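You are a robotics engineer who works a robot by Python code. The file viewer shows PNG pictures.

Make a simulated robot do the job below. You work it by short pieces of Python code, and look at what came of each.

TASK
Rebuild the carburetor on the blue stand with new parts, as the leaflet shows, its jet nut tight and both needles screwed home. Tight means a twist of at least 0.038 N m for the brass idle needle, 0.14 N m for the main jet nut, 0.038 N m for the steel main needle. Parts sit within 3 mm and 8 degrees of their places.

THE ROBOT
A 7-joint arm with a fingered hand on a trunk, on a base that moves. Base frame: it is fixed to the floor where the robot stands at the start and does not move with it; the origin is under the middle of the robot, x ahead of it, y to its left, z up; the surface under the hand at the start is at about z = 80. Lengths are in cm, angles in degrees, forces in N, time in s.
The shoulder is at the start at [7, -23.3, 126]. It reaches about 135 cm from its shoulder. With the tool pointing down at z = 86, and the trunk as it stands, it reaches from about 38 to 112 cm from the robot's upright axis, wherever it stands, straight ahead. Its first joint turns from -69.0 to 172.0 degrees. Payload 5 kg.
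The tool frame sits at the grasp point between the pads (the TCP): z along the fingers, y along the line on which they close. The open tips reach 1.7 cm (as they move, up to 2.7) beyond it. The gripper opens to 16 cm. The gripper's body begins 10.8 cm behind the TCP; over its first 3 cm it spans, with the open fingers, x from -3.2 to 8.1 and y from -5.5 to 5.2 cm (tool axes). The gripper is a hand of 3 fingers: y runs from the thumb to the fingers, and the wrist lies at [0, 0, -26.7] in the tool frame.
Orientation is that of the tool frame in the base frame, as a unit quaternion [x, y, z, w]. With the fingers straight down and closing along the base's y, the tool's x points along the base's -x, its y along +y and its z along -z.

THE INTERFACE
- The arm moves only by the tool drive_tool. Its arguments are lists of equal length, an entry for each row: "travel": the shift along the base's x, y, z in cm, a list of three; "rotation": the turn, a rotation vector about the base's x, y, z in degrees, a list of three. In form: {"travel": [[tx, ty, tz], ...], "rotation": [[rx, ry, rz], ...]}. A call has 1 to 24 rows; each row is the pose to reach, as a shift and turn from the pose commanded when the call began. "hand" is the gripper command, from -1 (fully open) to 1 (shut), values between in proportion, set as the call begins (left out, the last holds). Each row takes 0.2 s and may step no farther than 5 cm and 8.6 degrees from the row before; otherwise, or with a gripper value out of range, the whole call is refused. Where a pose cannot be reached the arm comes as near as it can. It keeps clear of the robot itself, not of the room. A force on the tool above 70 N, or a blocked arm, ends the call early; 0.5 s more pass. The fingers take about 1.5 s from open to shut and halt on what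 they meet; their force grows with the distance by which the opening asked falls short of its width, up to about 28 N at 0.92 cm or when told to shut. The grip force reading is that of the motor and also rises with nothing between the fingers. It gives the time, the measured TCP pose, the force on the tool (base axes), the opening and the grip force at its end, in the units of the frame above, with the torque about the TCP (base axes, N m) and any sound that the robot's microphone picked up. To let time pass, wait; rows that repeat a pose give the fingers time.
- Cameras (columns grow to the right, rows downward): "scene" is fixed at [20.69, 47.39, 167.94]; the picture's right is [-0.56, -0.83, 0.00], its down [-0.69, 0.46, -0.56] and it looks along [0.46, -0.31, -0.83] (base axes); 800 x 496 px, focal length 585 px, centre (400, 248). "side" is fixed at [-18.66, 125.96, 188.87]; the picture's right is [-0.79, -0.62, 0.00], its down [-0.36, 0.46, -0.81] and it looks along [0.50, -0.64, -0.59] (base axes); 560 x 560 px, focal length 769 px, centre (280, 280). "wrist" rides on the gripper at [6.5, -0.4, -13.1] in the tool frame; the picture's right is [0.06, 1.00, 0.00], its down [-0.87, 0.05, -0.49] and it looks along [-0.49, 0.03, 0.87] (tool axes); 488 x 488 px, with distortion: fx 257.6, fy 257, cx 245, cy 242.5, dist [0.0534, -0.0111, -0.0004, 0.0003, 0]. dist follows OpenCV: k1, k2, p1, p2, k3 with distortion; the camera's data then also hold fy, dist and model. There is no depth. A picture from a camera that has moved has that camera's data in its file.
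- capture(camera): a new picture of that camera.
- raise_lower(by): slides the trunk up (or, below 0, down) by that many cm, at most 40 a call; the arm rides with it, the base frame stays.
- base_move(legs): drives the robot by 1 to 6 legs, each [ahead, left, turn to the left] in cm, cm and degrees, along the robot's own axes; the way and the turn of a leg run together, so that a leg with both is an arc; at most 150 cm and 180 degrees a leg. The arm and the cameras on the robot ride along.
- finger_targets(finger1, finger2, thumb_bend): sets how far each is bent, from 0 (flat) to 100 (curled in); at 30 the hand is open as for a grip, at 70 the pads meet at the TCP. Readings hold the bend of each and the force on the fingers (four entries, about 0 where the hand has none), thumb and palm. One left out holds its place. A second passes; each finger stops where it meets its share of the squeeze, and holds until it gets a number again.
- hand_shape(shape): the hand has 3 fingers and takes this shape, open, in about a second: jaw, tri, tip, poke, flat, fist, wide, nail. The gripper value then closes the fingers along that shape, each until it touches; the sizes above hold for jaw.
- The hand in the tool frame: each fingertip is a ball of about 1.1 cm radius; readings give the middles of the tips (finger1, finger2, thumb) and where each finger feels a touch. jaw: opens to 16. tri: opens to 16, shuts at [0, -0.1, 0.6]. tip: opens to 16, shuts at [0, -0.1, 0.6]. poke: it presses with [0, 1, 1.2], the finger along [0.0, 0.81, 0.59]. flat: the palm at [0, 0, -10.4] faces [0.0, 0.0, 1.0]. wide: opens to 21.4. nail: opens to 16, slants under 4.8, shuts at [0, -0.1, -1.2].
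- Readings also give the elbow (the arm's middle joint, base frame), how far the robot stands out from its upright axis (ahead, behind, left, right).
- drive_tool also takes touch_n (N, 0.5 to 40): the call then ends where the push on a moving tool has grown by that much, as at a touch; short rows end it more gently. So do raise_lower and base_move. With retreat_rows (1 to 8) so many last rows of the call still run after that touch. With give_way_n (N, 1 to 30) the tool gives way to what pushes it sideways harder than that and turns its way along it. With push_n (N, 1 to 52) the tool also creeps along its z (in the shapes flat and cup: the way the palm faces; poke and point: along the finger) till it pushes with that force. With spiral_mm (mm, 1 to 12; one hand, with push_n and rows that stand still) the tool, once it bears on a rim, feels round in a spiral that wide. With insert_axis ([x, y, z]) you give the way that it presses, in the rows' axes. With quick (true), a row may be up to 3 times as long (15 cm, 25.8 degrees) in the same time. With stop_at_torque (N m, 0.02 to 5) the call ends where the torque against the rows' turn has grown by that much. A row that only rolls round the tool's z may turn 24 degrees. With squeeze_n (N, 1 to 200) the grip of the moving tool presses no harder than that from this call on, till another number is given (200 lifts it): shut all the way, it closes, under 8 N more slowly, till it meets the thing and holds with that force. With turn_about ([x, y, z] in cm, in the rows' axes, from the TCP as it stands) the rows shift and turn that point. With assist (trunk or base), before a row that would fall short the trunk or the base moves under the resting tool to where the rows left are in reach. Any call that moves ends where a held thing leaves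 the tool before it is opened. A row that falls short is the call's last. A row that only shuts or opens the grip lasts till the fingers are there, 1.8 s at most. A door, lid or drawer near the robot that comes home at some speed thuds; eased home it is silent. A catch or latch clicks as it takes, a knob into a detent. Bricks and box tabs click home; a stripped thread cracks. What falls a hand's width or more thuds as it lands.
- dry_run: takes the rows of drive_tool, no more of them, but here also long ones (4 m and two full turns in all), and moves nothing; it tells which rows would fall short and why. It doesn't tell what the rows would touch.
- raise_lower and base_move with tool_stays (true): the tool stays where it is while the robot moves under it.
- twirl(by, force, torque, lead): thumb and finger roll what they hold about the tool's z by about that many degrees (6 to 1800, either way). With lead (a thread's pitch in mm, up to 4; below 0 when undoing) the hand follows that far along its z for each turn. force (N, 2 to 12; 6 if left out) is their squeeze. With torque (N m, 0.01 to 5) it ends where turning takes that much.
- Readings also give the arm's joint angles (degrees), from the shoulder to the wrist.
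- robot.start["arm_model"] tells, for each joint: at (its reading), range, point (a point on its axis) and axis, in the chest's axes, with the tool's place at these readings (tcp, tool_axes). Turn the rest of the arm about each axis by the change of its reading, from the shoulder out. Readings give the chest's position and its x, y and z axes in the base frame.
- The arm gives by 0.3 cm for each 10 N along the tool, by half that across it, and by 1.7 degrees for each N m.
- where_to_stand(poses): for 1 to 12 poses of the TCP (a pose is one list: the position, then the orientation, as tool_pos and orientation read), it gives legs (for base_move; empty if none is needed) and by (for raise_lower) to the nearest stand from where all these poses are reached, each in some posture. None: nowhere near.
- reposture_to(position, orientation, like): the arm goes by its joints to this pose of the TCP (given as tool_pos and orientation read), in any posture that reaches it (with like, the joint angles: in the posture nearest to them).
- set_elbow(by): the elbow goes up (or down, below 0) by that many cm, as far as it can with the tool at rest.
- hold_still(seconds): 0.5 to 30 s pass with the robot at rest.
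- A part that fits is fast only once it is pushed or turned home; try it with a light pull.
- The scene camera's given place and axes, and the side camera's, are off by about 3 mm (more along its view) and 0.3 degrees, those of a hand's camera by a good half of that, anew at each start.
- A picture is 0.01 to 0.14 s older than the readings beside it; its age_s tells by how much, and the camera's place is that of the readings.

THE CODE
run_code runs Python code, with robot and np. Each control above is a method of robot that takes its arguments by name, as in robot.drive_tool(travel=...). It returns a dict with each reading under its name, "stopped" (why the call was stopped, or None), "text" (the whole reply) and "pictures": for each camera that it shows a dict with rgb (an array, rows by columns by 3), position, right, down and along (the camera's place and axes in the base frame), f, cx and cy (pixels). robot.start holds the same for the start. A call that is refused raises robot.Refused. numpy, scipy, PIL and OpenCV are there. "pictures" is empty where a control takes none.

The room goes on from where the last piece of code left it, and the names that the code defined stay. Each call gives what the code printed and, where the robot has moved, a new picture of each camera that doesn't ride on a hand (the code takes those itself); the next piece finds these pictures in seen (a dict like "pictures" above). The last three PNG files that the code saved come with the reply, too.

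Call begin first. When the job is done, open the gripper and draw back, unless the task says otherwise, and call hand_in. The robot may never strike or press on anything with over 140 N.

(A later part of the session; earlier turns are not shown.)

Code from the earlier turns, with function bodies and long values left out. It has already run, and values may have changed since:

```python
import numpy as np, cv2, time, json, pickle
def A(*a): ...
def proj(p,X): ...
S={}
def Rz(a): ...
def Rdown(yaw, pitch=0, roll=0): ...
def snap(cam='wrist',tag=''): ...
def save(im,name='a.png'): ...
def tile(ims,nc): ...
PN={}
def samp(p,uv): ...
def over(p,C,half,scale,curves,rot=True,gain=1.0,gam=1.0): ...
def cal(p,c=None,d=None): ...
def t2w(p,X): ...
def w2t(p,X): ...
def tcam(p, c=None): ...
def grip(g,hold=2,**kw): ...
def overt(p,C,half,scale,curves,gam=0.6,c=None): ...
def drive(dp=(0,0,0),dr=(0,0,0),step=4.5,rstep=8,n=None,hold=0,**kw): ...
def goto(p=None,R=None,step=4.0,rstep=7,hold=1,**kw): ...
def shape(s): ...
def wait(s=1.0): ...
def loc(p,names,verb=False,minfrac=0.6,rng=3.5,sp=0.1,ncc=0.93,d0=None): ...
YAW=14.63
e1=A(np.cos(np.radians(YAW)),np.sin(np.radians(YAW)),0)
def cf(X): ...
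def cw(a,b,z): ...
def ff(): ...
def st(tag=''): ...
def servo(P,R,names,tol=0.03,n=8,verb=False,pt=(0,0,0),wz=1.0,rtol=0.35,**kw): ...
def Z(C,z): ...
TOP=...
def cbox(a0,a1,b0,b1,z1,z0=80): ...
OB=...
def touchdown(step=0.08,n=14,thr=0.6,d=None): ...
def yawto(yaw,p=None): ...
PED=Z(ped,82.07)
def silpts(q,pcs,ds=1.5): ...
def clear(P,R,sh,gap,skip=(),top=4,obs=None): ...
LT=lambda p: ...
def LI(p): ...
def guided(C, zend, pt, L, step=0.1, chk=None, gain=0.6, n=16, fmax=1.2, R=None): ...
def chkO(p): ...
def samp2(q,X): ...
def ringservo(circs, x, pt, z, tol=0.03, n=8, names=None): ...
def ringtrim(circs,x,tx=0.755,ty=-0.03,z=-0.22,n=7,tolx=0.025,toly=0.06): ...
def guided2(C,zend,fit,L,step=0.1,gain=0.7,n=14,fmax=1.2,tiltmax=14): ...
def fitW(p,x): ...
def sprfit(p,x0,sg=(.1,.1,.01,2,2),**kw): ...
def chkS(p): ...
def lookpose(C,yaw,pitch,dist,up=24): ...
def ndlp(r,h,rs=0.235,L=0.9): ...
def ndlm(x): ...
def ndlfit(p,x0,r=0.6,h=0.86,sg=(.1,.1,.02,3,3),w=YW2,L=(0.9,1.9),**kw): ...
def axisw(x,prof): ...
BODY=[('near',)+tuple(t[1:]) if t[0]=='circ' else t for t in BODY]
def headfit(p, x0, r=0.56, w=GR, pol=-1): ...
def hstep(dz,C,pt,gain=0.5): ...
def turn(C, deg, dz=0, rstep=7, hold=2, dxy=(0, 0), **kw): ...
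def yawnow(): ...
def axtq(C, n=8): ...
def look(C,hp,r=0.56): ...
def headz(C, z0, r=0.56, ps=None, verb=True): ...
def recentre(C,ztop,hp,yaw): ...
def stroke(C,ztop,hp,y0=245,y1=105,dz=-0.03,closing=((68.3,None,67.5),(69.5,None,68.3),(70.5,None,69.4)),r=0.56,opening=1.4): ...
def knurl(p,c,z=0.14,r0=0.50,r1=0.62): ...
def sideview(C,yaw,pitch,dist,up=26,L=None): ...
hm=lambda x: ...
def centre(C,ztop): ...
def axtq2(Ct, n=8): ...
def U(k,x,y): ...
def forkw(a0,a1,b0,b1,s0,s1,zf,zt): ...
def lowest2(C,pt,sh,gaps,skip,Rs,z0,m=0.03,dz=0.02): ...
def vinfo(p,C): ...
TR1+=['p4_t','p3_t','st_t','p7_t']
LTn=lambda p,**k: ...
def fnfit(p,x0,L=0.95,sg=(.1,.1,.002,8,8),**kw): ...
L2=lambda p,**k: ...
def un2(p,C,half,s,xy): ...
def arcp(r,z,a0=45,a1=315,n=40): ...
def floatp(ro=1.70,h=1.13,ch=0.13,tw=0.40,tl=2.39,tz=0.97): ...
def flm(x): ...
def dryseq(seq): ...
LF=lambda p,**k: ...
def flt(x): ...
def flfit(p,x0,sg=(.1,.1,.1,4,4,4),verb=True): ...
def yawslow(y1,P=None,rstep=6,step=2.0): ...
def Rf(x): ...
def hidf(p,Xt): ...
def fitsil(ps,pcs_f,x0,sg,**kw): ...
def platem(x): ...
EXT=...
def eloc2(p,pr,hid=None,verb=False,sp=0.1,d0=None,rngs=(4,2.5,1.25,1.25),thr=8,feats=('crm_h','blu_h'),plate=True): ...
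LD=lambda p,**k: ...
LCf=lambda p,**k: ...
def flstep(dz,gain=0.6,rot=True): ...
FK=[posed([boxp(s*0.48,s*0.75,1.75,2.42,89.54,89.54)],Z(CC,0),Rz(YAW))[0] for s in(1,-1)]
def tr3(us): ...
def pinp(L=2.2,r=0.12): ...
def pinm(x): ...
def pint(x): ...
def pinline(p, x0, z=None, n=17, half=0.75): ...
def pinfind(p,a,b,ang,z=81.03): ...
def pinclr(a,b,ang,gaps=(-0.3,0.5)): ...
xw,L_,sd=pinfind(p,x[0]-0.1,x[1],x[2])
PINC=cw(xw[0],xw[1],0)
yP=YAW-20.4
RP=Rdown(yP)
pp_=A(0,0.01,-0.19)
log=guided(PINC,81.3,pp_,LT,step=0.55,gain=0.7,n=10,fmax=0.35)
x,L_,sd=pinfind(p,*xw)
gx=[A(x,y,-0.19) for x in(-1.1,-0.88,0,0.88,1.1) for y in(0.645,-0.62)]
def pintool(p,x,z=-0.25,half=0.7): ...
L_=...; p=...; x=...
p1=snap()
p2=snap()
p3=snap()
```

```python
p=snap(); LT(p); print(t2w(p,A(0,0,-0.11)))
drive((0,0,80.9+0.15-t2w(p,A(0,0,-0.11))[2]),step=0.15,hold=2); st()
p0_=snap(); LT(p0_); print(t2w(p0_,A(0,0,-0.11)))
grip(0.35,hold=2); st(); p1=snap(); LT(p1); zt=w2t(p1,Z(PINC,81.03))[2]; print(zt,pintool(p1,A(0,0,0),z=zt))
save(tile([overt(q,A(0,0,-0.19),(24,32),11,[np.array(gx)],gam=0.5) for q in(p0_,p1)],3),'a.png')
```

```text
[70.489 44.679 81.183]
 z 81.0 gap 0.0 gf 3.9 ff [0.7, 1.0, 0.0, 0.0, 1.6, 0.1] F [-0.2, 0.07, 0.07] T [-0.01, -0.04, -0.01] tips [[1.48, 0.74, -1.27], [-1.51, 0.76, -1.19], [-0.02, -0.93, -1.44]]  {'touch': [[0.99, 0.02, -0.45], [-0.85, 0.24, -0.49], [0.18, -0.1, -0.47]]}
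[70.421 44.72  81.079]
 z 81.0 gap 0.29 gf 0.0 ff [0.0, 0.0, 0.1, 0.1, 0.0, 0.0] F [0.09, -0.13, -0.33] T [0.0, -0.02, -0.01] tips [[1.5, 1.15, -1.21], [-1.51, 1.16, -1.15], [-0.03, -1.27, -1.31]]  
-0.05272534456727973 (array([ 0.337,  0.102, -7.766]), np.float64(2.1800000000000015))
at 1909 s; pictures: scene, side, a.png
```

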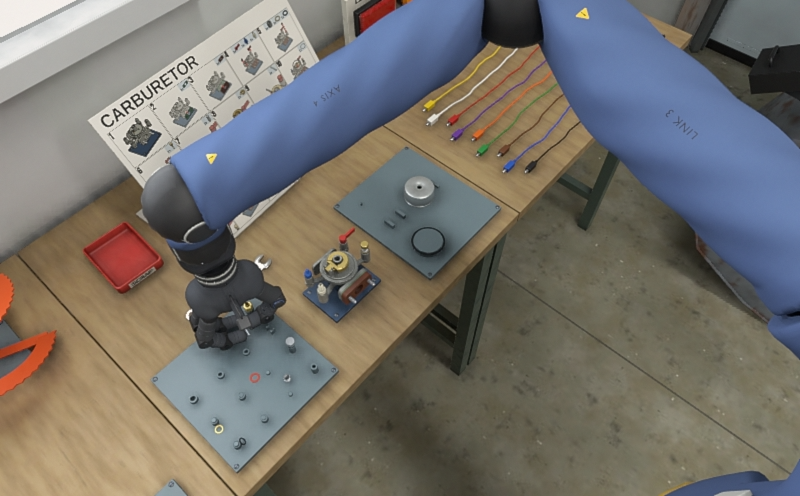

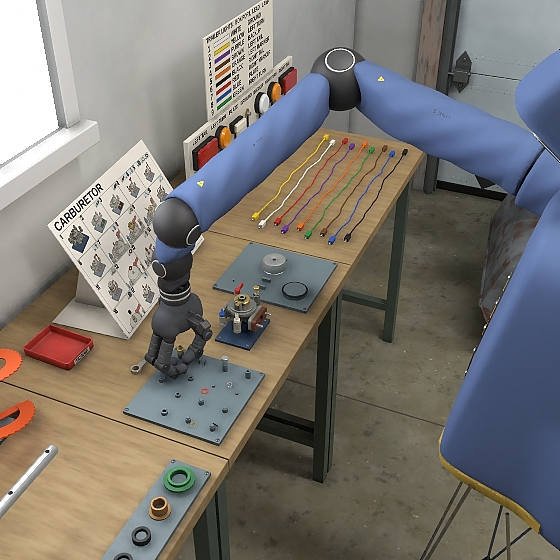

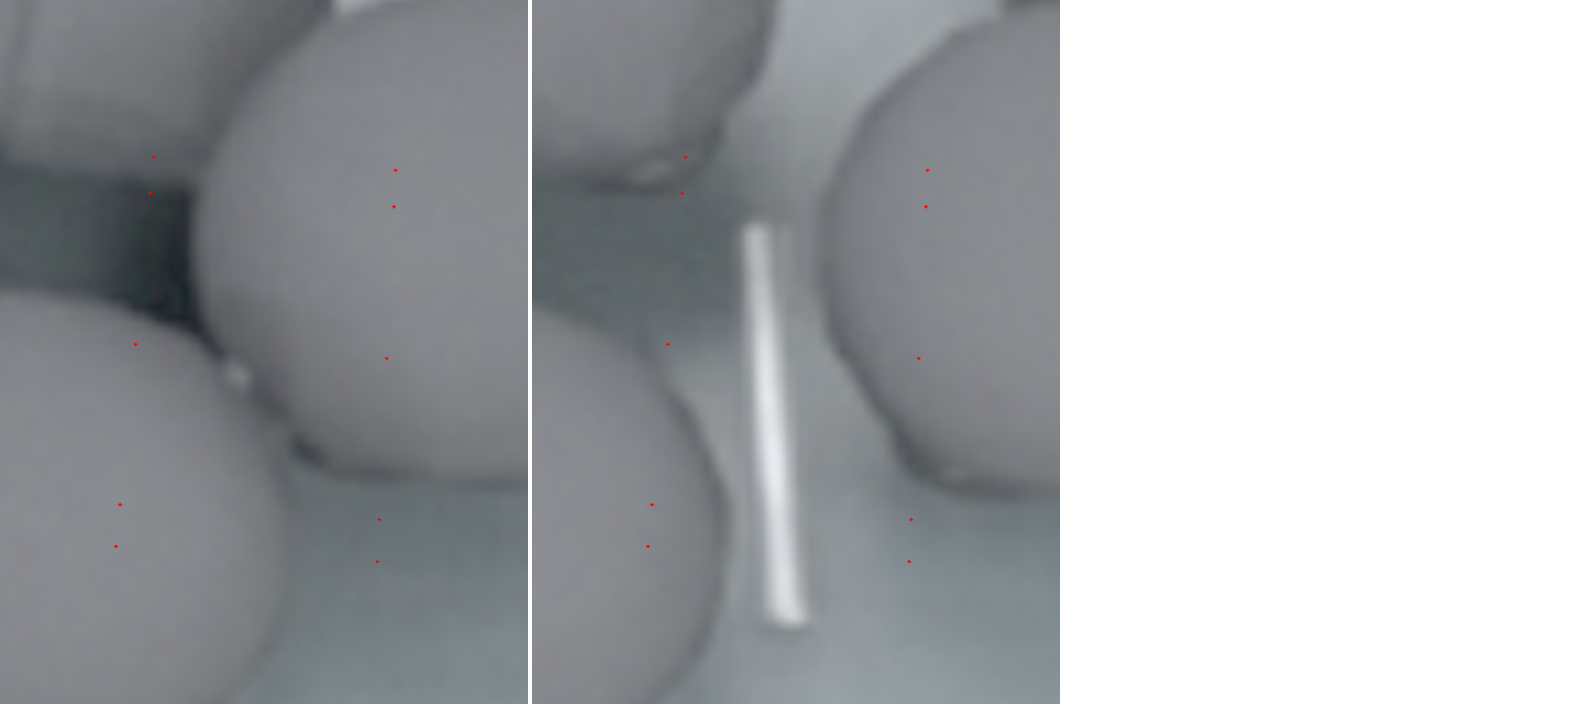

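```python
drive((0,0,0.3),hold=1); grip(0.75); p=snap(); LT(p)
g=cf(t2w(p,A(0.337,0.1,w2t(p,Z(PINC,81.03))[2]))); xw,L_,sd=pinfind(p,g[0],g[1],-20.4+7.8); print(xw,L_,sd,pinclr(*xw))
PINC=cw(xw[0],xw[1],0); RP=Rdown(YAW+xw[2]); pq_=A(-0.06,0.01,-0.19)
p=servo(Z(PINC,81.35),RP,LT,pt=pq_,tol=0.04,wz=0.3,n=4)
def pinpick(tx=-0.06):
    print(touchdown(0.06,9,0.25)); st()
    for i in range(7):
        p=snap(); x,L_=pintool(p,A(0,0,0)); f=[ff()[k] for k in(0,1,4)]; print(x,L_,f)
        ez_=0.035 if sum(f)<0.3 else -0.04 if sum(f)>2.5 else 0
        if abs(x[0]-tx)<0.035 and abs(x[1])<0.08 and ez_==0: break
        drive(S['cR']@A((x[0]-tx)*0.8,x[1]*0.6,ez_),hold=1)
    drive(hold=3,push_n=3); p1=snap(); print(pintool(p1,A(0,0,0)))
    drive(hand=1,hold=4,squeeze_n=3,push_n=3); st()
    drive((0,0,0.5),step=0.25,hold=2); st()
def touches(n=8):
    T=[]
    for i in range(n):
        r=wait(0.5); T.append([t if t else [np.nan]*3 for t in r.get('touch',[None]*3)])
    return np.nanmean(np.array(T,float),0)
if min(pinclr(*xw)[0],9)>0.1:
    pinpick(); print(touches()); p3=snap()
    save(overt(p3,A(0,0,-0.19),(24,32),14,[],gam=0.5),'a.png')
```

```text
[  5.759  16.449 -12.445] 2.190000000000002 0.002412324728644689 [0.32, -0.68]
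servo end [0.019 0.004 0.031] [ 0.088 -0.066  0.144] it 2 n 5
True
 z 80.78 gap 0.67 gf 0.0 ff [0.4, 0.8, 0.0, 0.0, 0.4, 0.1] F [0.0, -0.1, 1.3] T [0.01, 0.01, 0.0] tips [[1.45, 1.38, -1.16], [-1.47, 1.36, -1.24], [0.02, -1.64, -1.27]]  {'touch': [[1.56, 1.38, -0.17], [-1.5, 1.42, -0.09], [0.01, -1.62, -0.11]]}
[-0.01   0.125 -0.024] 2.1700000000000017 [0.4, 0.8, 0.4]
[-0.065  0.094 -0.03 ] 2.160000000000002 [0.1, 0.3, 0.1]
[-0.085 -0.044  0.091] 2.1800000000000015 [0.1, 0.3, 0.1]
(array([-0.095, -0.036,  0.12 ]), np.float64(2.1800000000000015))
 z 80.71 gap 0.0 gf 3.0 ff [1.4, 1.4, 0.1, 0.0, 1.1, 0.0] F [0.12, 0.66, 2.41] T [0.01, 0.04, 0.02] tips [[1.5, 0.85, -1.24], [-1.54, 0.63, -1.15], [0.05, -0.86, -1.4]]  {'touch': [[1.47, 0.7, -0.24], [-1.48, 0.53, -0.23], [-0.06, -0.57, -0.43]]}
 z 81.07 gap 0.0 gf 2.9 ff [0.6, 0.6, 0.0, 0.0, 0.7, 0.0] F [0.06, -0.11, 0.25] T [-0.04, -0.01, -0.02] tips [[1.52, 0.79, -1.2], [-1.54, 0.63, -1.15], [0.05, -0.86, -1.4]]  {'touch': [[0.98, 0.25, -0.37], [-1.1, -0.03, -0.51], [-0.21, -0.13, -0.54]]}
[[ 0.888  0.222 -0.41 ]
 [-1.104  0.011 -0.495]
 [-0.223 -0.104 -0.599]]
at 1924 s; pictures: scene, side, a.png
```

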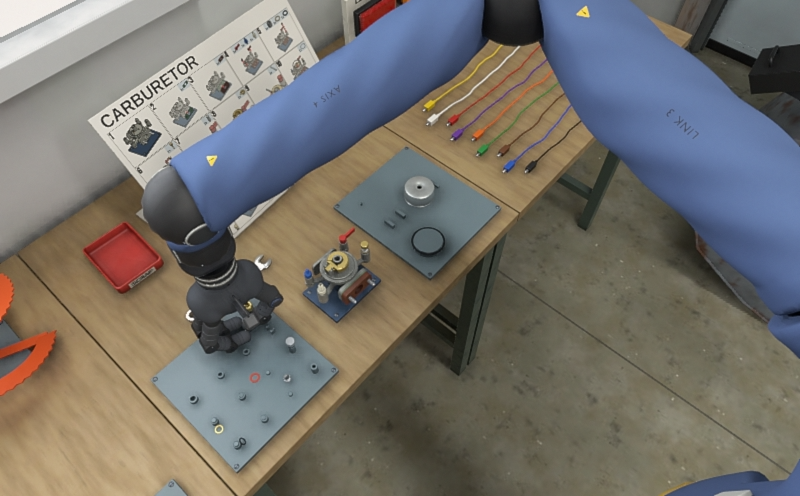

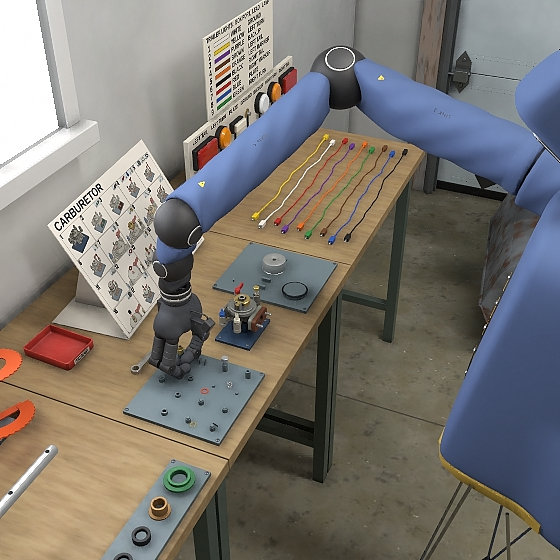

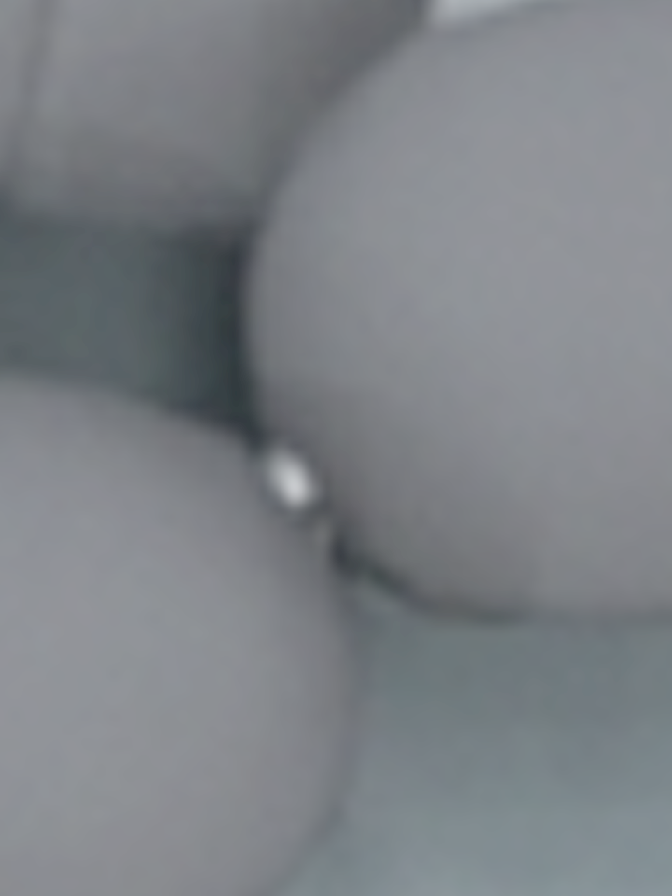

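```python
pr_=A(-0.26,0.06,-0.11); RS=Rdown(YAW+6.5); SLOT=cw(0,2.09,0)
print(lowest2(SLOT,pr_,'nail',[-0.6,0.35],(),[(0,RS)],89.0,m=0.02,dz=0.01))
drive((0,0,3),step=0.8); goto(Z(S['cp'],92.5),None,step=2)
goto(Z(SLOT,92.3)-RS@pr_,RS,step=2); goto(Z(SLOT,90.5)-RS@pr_,RS,step=0.8)
LD=lambda p,**k: eloc2(p,BODY+[TOP[i] for i in(1,2,4)]+EXT,plate=False,**k)
print([TOP[i][0] for i in range(len(TOP))])
p=servo(Z(SLOT,90.1),RS,LD,pt=pr_,tol=0.04,wz=0.3,n=4,verb=True); LD(p,verb=True); print(touches(6)); st()
save(over(p,cw(0,1,89),(150,130),4.6,[p['eX'],p['eXbad']]+FK,gam=0.8),'a.png')
```

```text
[(89.55, 0, 'forkP1')]
['cyl', 'circ', 'circ', 'cyl', 'near']
 servo [-0.057  0.157 -0.25 ] [-0.234 -0.146  0.13 ] 8
 servo [-0.034 -0.078  0.071] [-0.02  0.2   0.06] 7
 servo [-0.062 -0.051 -0.064] [-0.016  0.189  0.102] 8
 servo [ 0.003  0.018 -0.028] [0.01  0.157 0.051] 8
servo end [ 0.003  0.018 -0.028] [0.01  0.157 0.051] it 3 n 8
eloc [-0.105  0.036 -0.018 -0.029  0.049 -0.073] sd [0.017 0.017 0.016] n 109 inl 66 med 0.29 []
[[ 0.913  0.247 -0.382]
 [-1.052 -0.097 -0.555]
 [-0.298 -0.098 -0.553]]
 z 90.04 gap 0.0 gf 3.1 ff [1.4, 1.3, 0.0, 0.0, 1.8, 0.1] F [0.13, 0.39, -0.07] T [0.02, -0.01, 0.03] tips [[1.52, 0.79, -1.2], [-1.54, 0.63, -1.15], [-0.04, -0.92, -1.35]]  {'touch': [[0.95, 0.33, -0.35], [-0.97, -0.13, -0.51], [-0.3, -0.02, -0.56]]}
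at 1935 s; pictures: scene, side, a.png
```

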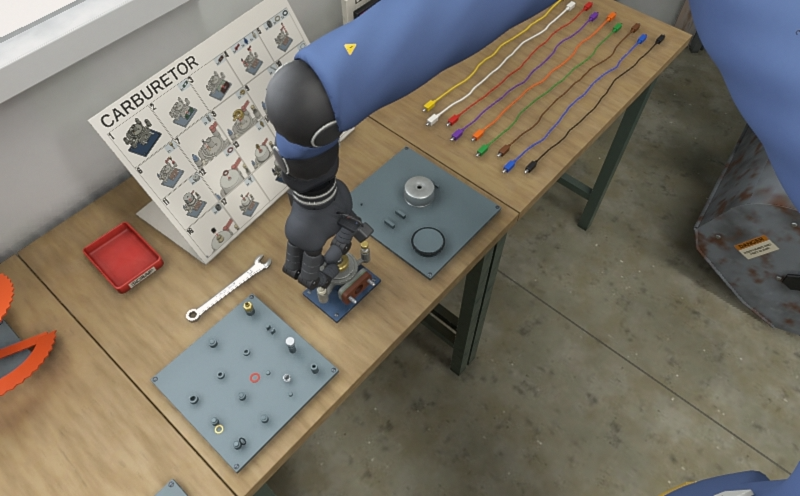

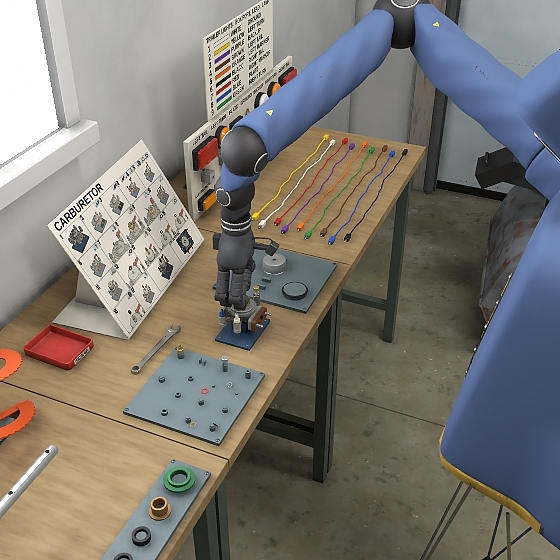

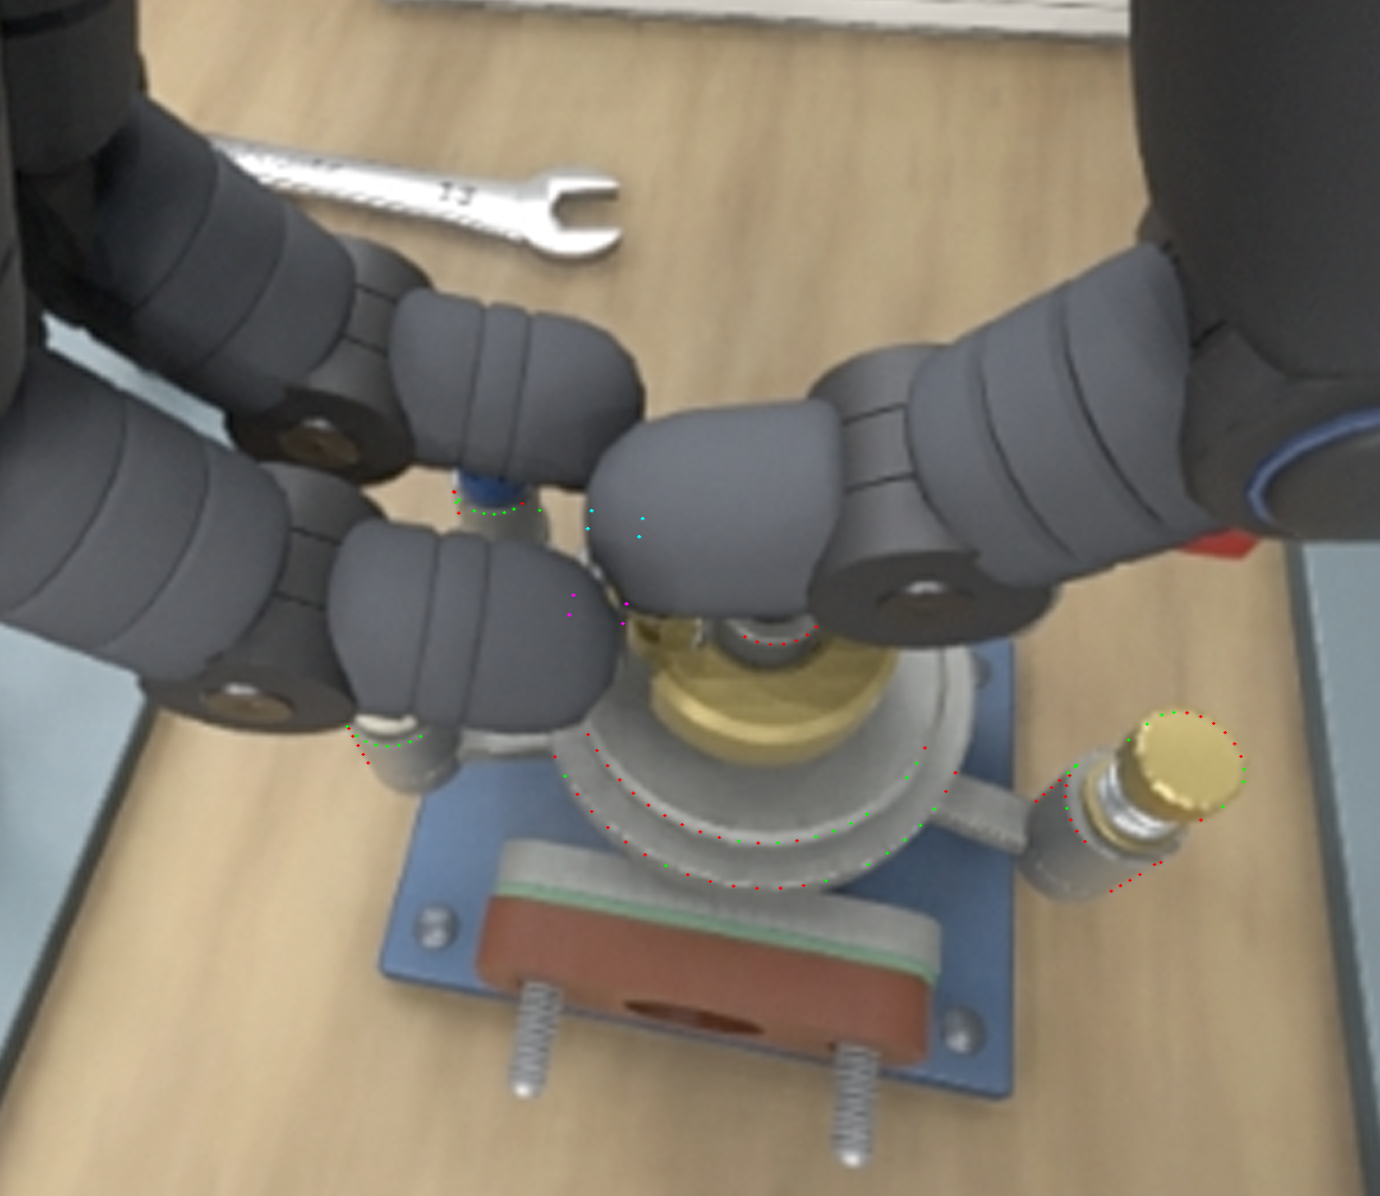

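```python
pr_=A(-0.22,0.05,-0.11); RS=Rdown(YAW+12)
p=servo(Z(SLOT,89.95),RS,LD,pt=pr_,tol=0.04,wz=0.3,n=4)
log=guided(SLOT,89.62,pr_,LD,step=0.12,gain=0.6,n=6,fmax=0.6)
p=servo(Z(SLOT,89.61),RS,LD,pt=pr_,tol=0.04,wz=0.6,n=4,verb=True)
print(touches(6)); st()
```

```text
servo end [ 0.069  0.031 -0.007] [-0.178  0.111  0.137] it 4 n 8
z 89.96 e [0.068 0.029] ff [1.4 1.2 1.8] F [-0.2, 0.0, -0.5]  
z 89.85 e [ 0.003 -0.018] ff [1.3 1.3 1.9] F [-0.06, 0.16, -0.05]  
z 89.73 e [-0.007  0.022] ff [1.4 1.2 1.8] F [-0.18, -0.07, 0.1]  
z 89.63 e [-0.027  0.062] ff [1.3 1.3 1.8] F [0.28, 0.04, 0.39]  
 servo [-0.03   0.057 -0.004] [-0.25   0.021  0.233] 8
 servo [-0.017 -0.066 -0.009] [ 0.428  0.074 -0.304] 8
 servo [0.013 0.075 0.028] [ 0.073  0.181 -0.005] 7
 servo [ 0.022 -0.015 -0.048] [0.077 0.197 0.04 ] 8
servo end [ 0.022 -0.015 -0.048] [0.077 0.197 0.04 ] it 3 n 8
[[ 0.905  0.288 -0.402]
 [-1.123 -0.127 -0.513]
 [-0.275 -0.09  -0.495]]
 z 89.47 gap 0.0 gf 3.2 ff [1.4, 1.2, 0.0, 0.0, 1.7, 0.0] F [-0.02, -0.03, -0.04] T [0.01, 0.02, 0.02] tips [[1.52, 0.79, -1.2], [-1.54, 0.63, -1.15], [-0.04, -0.92, -1.35]]  {'touch': [[0.9, 0.27, -0.39], [-1.13, -0.08, -0.45], [-0.33, -0.07, -0.52]]}
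at 1945 s; pictures: scene, side
```

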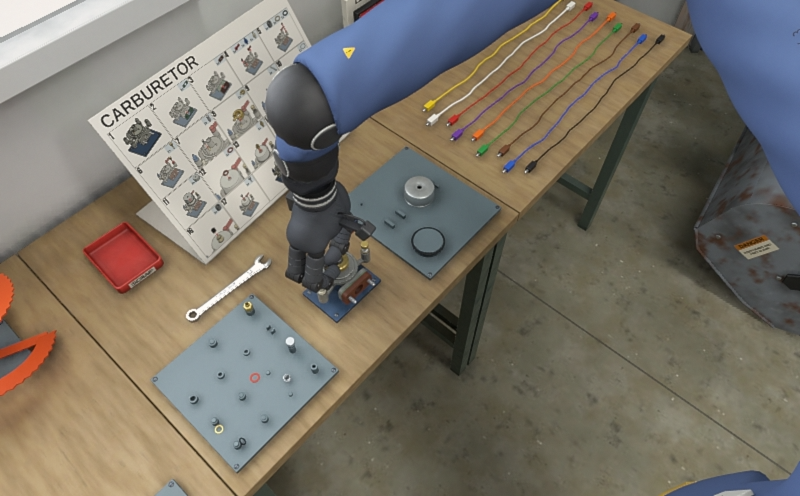

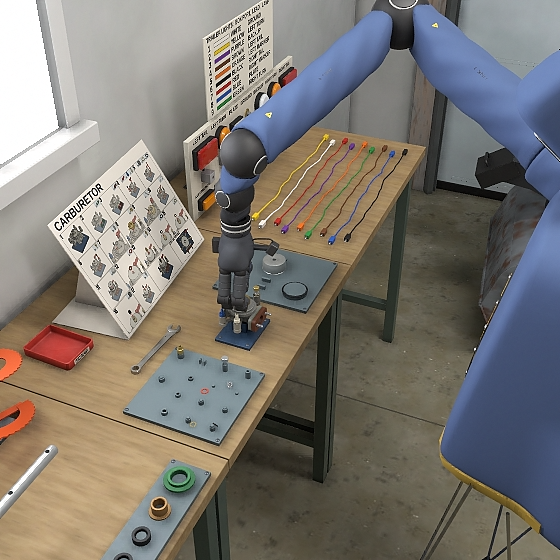

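```python
grip(0.35,hold=2); st(); p1=snap(); LD(p1)
save(over(p1,cw(0,2.09,89.3),(36,36),14,[],gam=0.6),'a.png')
```

```text
z 89.47 gap 0.31 gf 0.0 ff [0.0, 0.0, 0.0, 0.1, 0.1, 0.0] F [-0.02, -0.05, -0.11] T [-0.01, 0.03, 0.04] tips [[1.46, 1.18, -1.15], [-1.53, 1.13, -1.26], [-0.02, -1.29, -1.27]]
at 1946 s; pictures: scene, side, a.png
```

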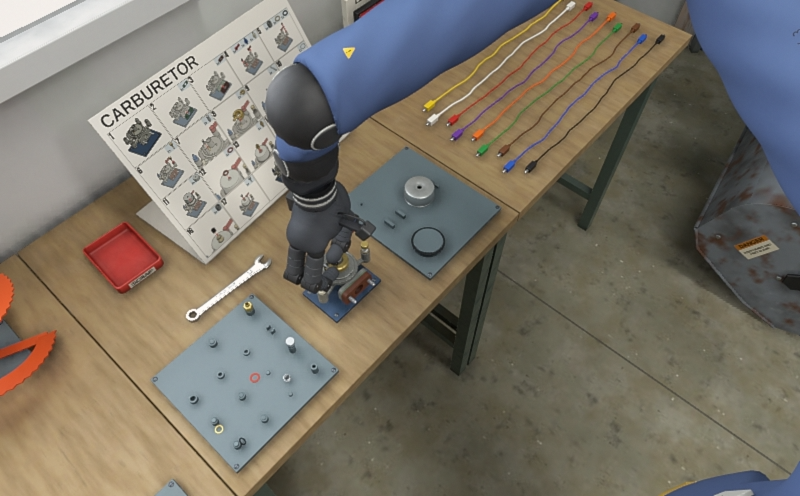

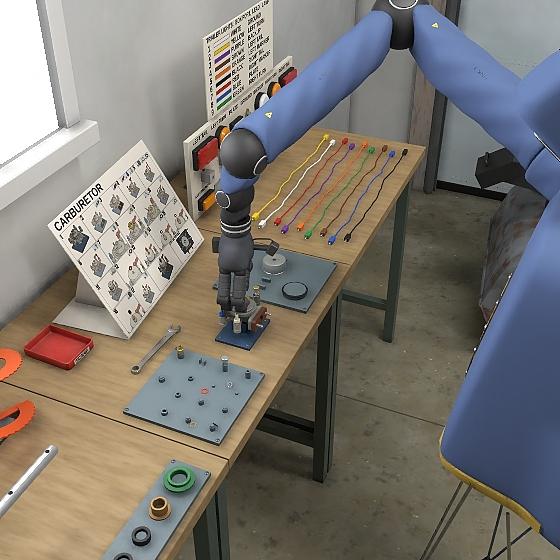

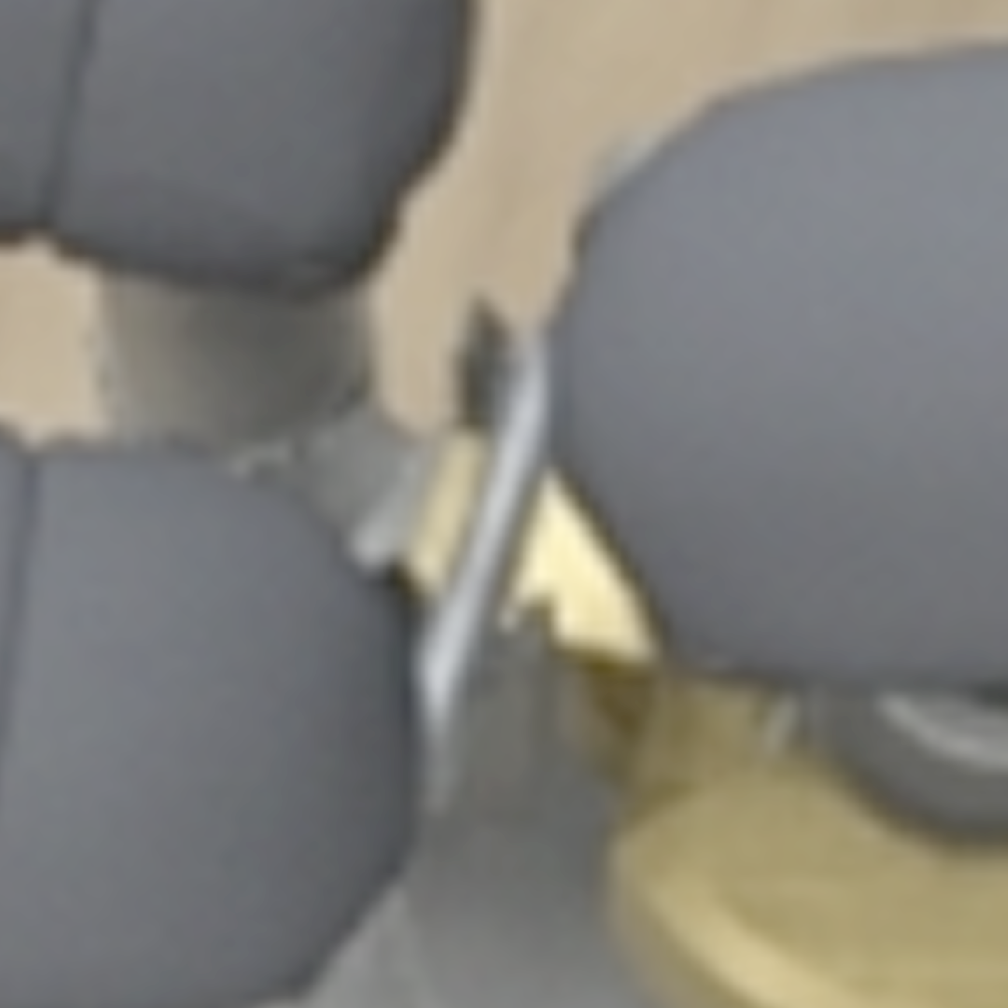

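```python
drive((0,0,1.0),step=0.3); drive((0,0,2.5),step=1.2); shape('tip'); grip(9)
DV3=[]
for yaw,pitch,d in((15,25,15.3),(-70,25,14.5),(105,25,14.5)):
    p=sideview(cw(0,1,88.7),yaw,pitch,d,up=24,L=LD)
    if p is not None: DV3.append(p)
ims=[over(p,cw(0,2.09,89.1),36,7.5,[],gam=0.9) for p in DV3]+[over(p,cw(0,2.09,89.1),36,7.5,[silpts(cal(p),pinm(np.r_[cw(0,2.09,89.13),YAW,0,2.2,0.14]),2.5)],gam=0.9) for p in DV3]
save(tile(ims,3),'a.png')
```

```text
TCP [ 3.681  1.3   92.835] [(2.75, 'bluN', 0)]
TCP [ 0.663 -3.043 92.145] [(3.27, 'idlN', 2)]
TCP [-0.308  5.086 92.145] [(2.93, 'bluN', 2)]
at 1975 s; pictures: scene, side, a.png
```

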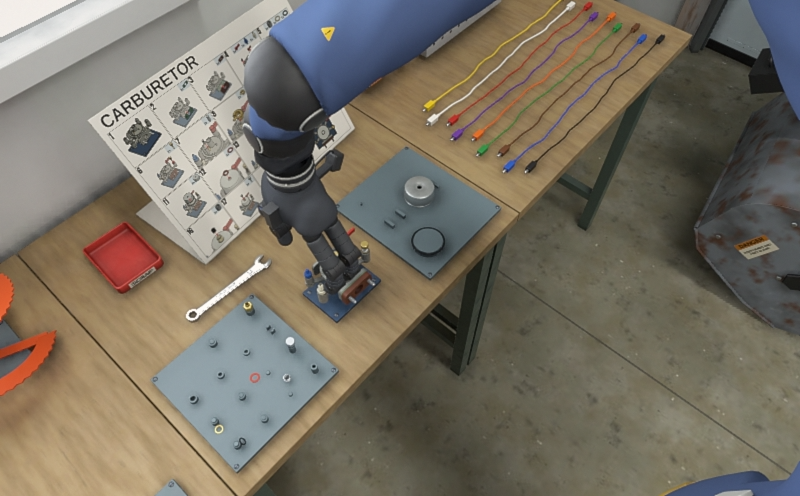

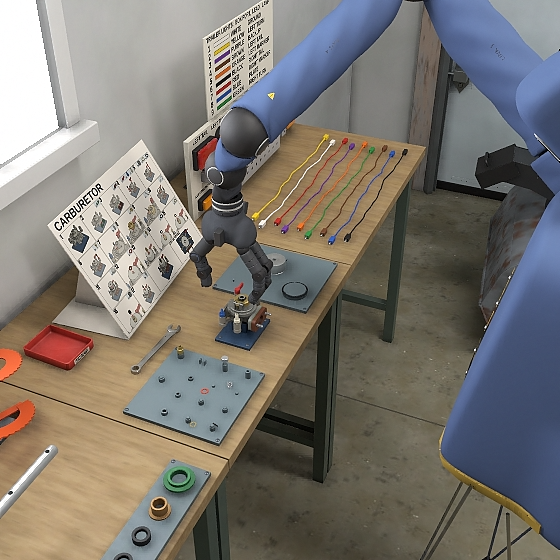

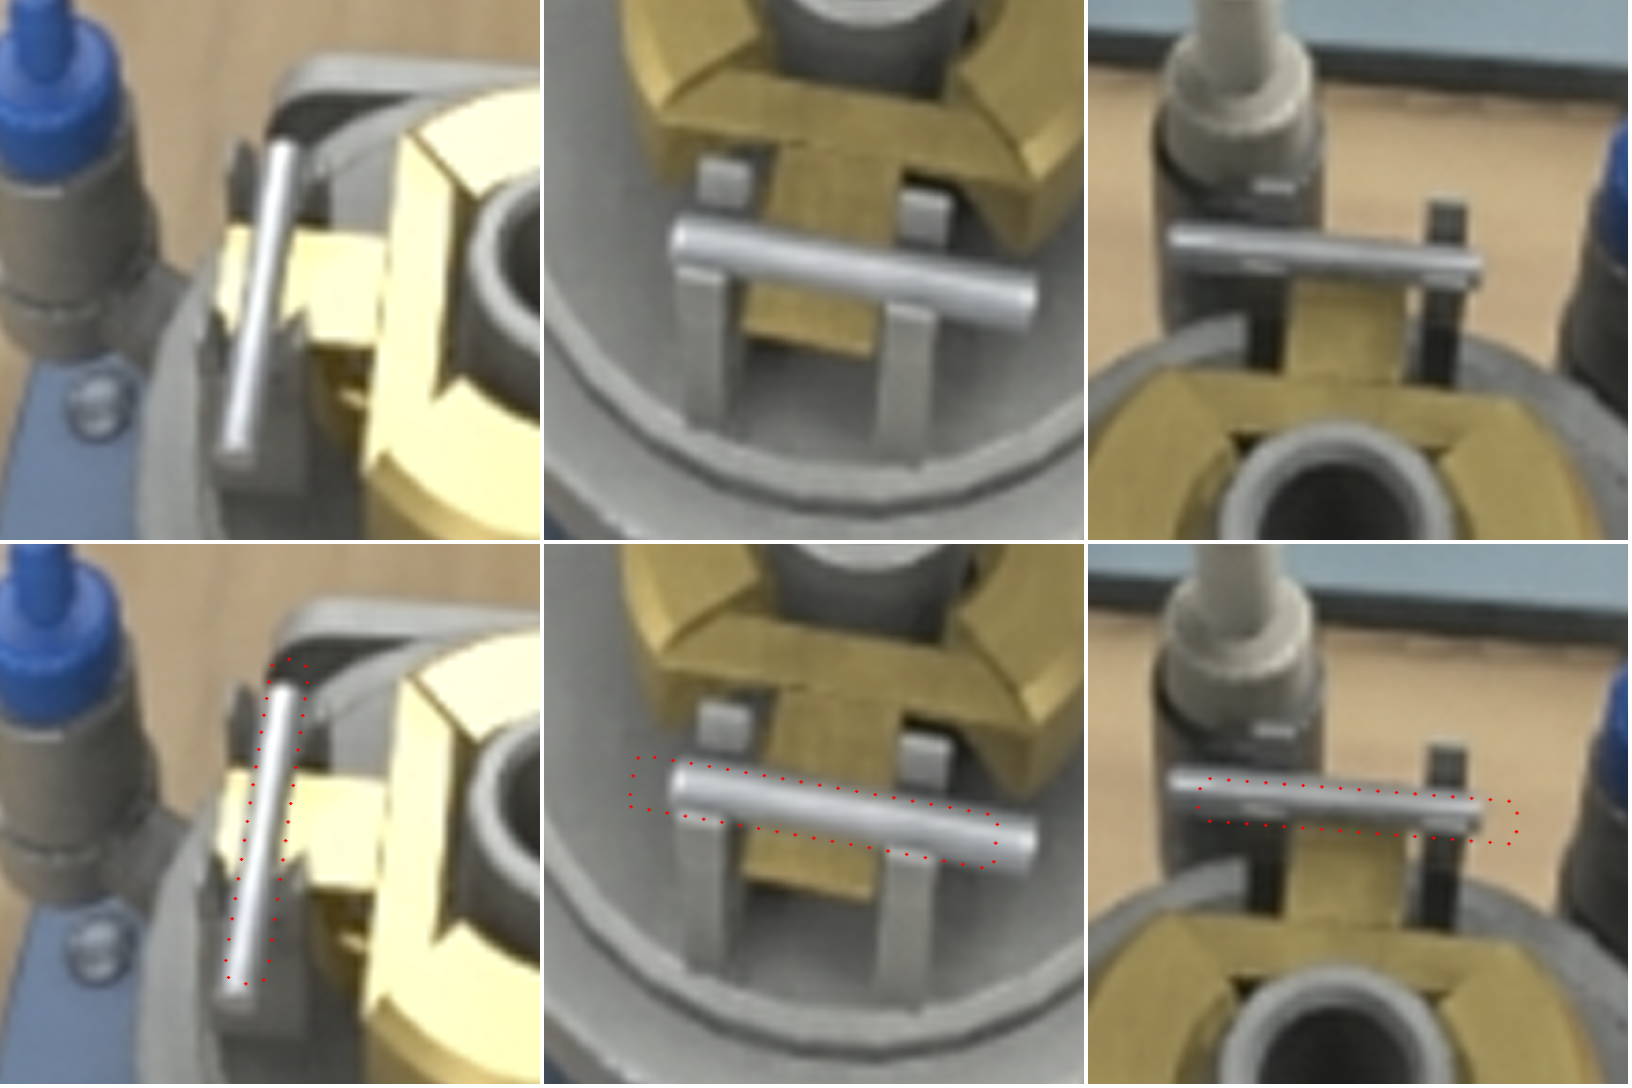

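```python
def pinslot(p,z=89.13,a0=-0.2):
    q=cal(p); tt=np.arange(-2,2,0.01); o=[]
    I=np.mean([samp(q,proj(q,np.array([cw(t,b,z+0.08) for t in tt]))).mean(1) for b in(2.06,2.10,2.14)],0); D=I[10:]-I[:-10]; tm=tt[5:-5]
    e0=tm[np.where(abs(tm-a0+1.1)<0.35,D,-99).argmax()]; e1=tm[np.where(abs(tm-a0-1.1)<0.35,D,99).argmin()]; return round(e0,2),round(e1,2)
print([pinslot(q) for q in DV3])
Rn=Rdown(YAW-90); tb=A(0,-5.7,0.5)
st()
for a in(-2.9,-2.25): print(clear(cw(a,2.15,89.15)-Rn@tb,Rn,'tip',9,top=3))
yawto(YAW-90,cw(-2.95,2.15,95)-Rn@tb); tb=A(0,S['r']['fingertips'][2][1],S['r']['fingertips'][2][2]); print(tb)
goto(cw(-2.95,2.15,90.5)-Rn@tb,Rn,step=1.5)
p=servo(cw(-2.9,2.15,89.15),Rn,LD,pt=tb,tol=0.06,wz=0.6,n=4); print(pinslot(p)); st()
ims=[over(p,cw(-0.8,2.09,89.1),(50,30),7.5,[],gam=0.8)]
a0=-0.24
for i in range(14):
    a=cf(t2w(p,tb))[0]; stp=0.15 if a<-2.72 else 0.05
    drive(e1*stp,hold=1); p=snap(); LD(p); e=pinslot(p,a0=a0); a0=e[1]-1.09; print(cf(t2w(p,tb)).round(2),e,round(a0,2),ff()[4])
    if a0>-0.05 or ff()[4]>0.5 or cf(t2w(p,tb))[0]>-2.15: break
drive(-e1*0.5,step=0.25,hold=1); p=snap(); LD(p); print(pinslot(p,a0=a0))
ims.append(over(p,cw(-0.8,2.09,89.1),(50,30),7.5,[],gam=0.8)); save(tile(ims,2),'a.png')
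```

```text
[(np.float64(-1.27), np.float64(0.92)), (np.float64(-1.34), np.float64(0.87)), (np.float64(-1.31), np.float64(0.83))]
 z 95.89 gap 8.93 gf 0.2 ff [0.0, 0.0, 0.0, 0.1, 0.0, 0.1] F [0.5, -0.8, 0.5] T [0.0, 0.01, -0.04] tips [[1.43, 5.45, 0.6], [-1.48, 5.5, 0.57], [0.04, -5.69, 0.5]]  
[(0.65, 'deck', 2), (0.7, 'floatC', 2), (0.9, 'rim', 2)]
[(0.2, 'floatC', 2), (0.31, 'forkM', 2), (0.43, 'deck', 2)]
[ 0.   -5.69  0.5 ]
servo end [-0.008 -0.009 -0.08 ] [-0.124 -0.051 -0.259] it 1 n 21
(np.float64(-1.35), np.float64(0.87))
 z 89.73 gap 8.93 gf 0.1 ff [0.0, 0.0, 0.0, 0.0, 0.1, 0.1] F [-0.3, 0.5, 0.0] T [-0.02, 0.02, -0.03] tips [[1.43, 5.45, 0.6], [-1.48, 5.5, 0.57], [0.04, -5.69, 0.5]]  
[-2.73  2.11 89.17] (np.float64(-1.35), np.float64(0.88)) -0.21 0.1
[-2.51  2.14 89.16] (np.float64(-1.26), np.float64(0.94)) -0.15 0.1
[-2.52  2.14 89.15] (np.float64(-1.27), np.float64(0.94)) -0.15 0.0
[-2.52  2.13 89.15] (np.float64(-1.27), np.float64(0.94)) -0.15 0.0
[-2.42  2.13 89.21] (np.float64(-1.19), np.float64(1.03)) -0.06 0.1
[-2.36  2.1  89.19] (np.float64(-1.09), np.float64(1.12)) 0.03 0.0
(np.float64(-1.1), np.float64(1.12))
at 1988 s; pictures: scene, side, a.png
```

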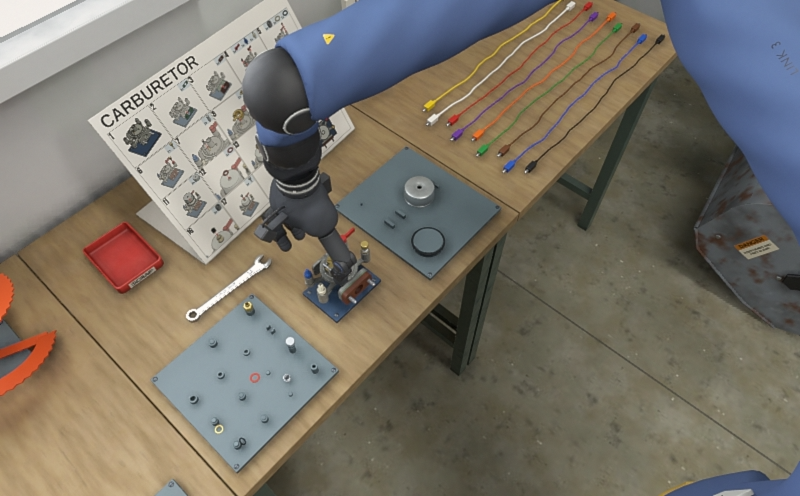

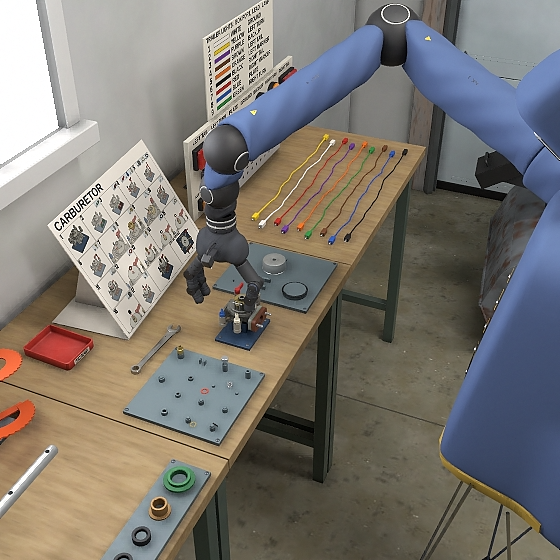

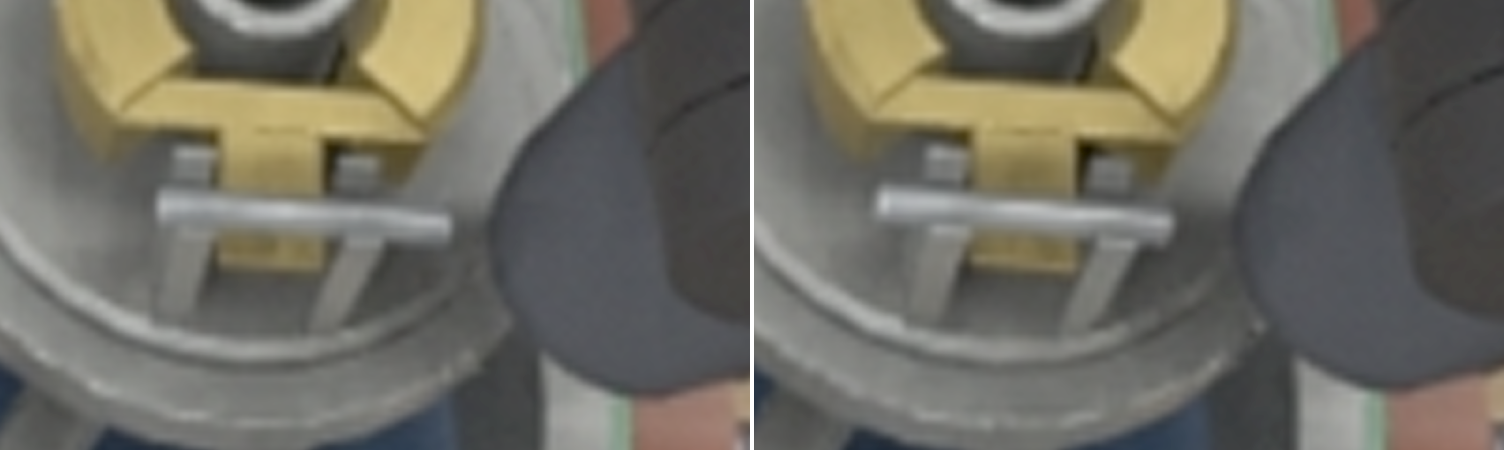

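```python
drive((0,0,6),step=1.5); OB['pinC']=cbox(-1.12,1.12,1.93,2.25,89.28,88.95)
RV=[]
for yaw,pitch,d in((-70,32,16.0),(15,32,16.0),(105,32,17.0),(195,32,17.0),(60,0,19)):
    p=sideview(Z(PED,81.8),yaw,pitch,d,up=20,L=L2)
    if p is not None: RV.append(p); L2(p,verb=True)
save(tile([over(p,Z(PED,81.8),(75,62),3.6,[],gam=0.7) for p in RV],3),'a.png')
save(np.hstack([PN[10],PN[11]]),'b.png')
```

```text
TCP [ -5.158 -18.321  86.201] [(2.07, 'barR', 0)]
loc [ 0.09   0.049 -0.051  0.017 -0.005  0.016] sd [0.016 0.009 0.032] t2s2:0.00 t2s3:0.01
TCP [ -3.672 -16.268  86.201] [(2.74, 'ped', 0)]
loc [ 0.078  0.075  0.042  0.009 -0.008 -0.001] sd [0.03  0.04  0.072] t2s2:0.00
TCP [ -5.737 -15.281  86.951] [(3.24, 'ped', 0)]
loc [ 0.046 -0.025 -0.036 -0.007 -0.007 -0.003] sd [0.043 0.063 0.059] t2s2:0.01
TCP [ -6.738 -16.684  86.951] [(3.23, 'ped', 0)]
loc [ 0.011  0.05   0.077 -0.099 -0.015 -0.087] sd [0.021 0.023 0.02 ] t2s2:0.09 t2s3:0.11
TCP [ -3.253 -13.925  87.504] [(3.7, 'bowl', 2)]
loc [ 0.169  0.017  0.02  -0.037  0.014 -0.02 ] sd [0.02  0.02  0.011] t2s0:0.11 t2s2:0.04 bowl_i:0.60
at 2033 s; pictures: scene, side, a.png, b.png
```

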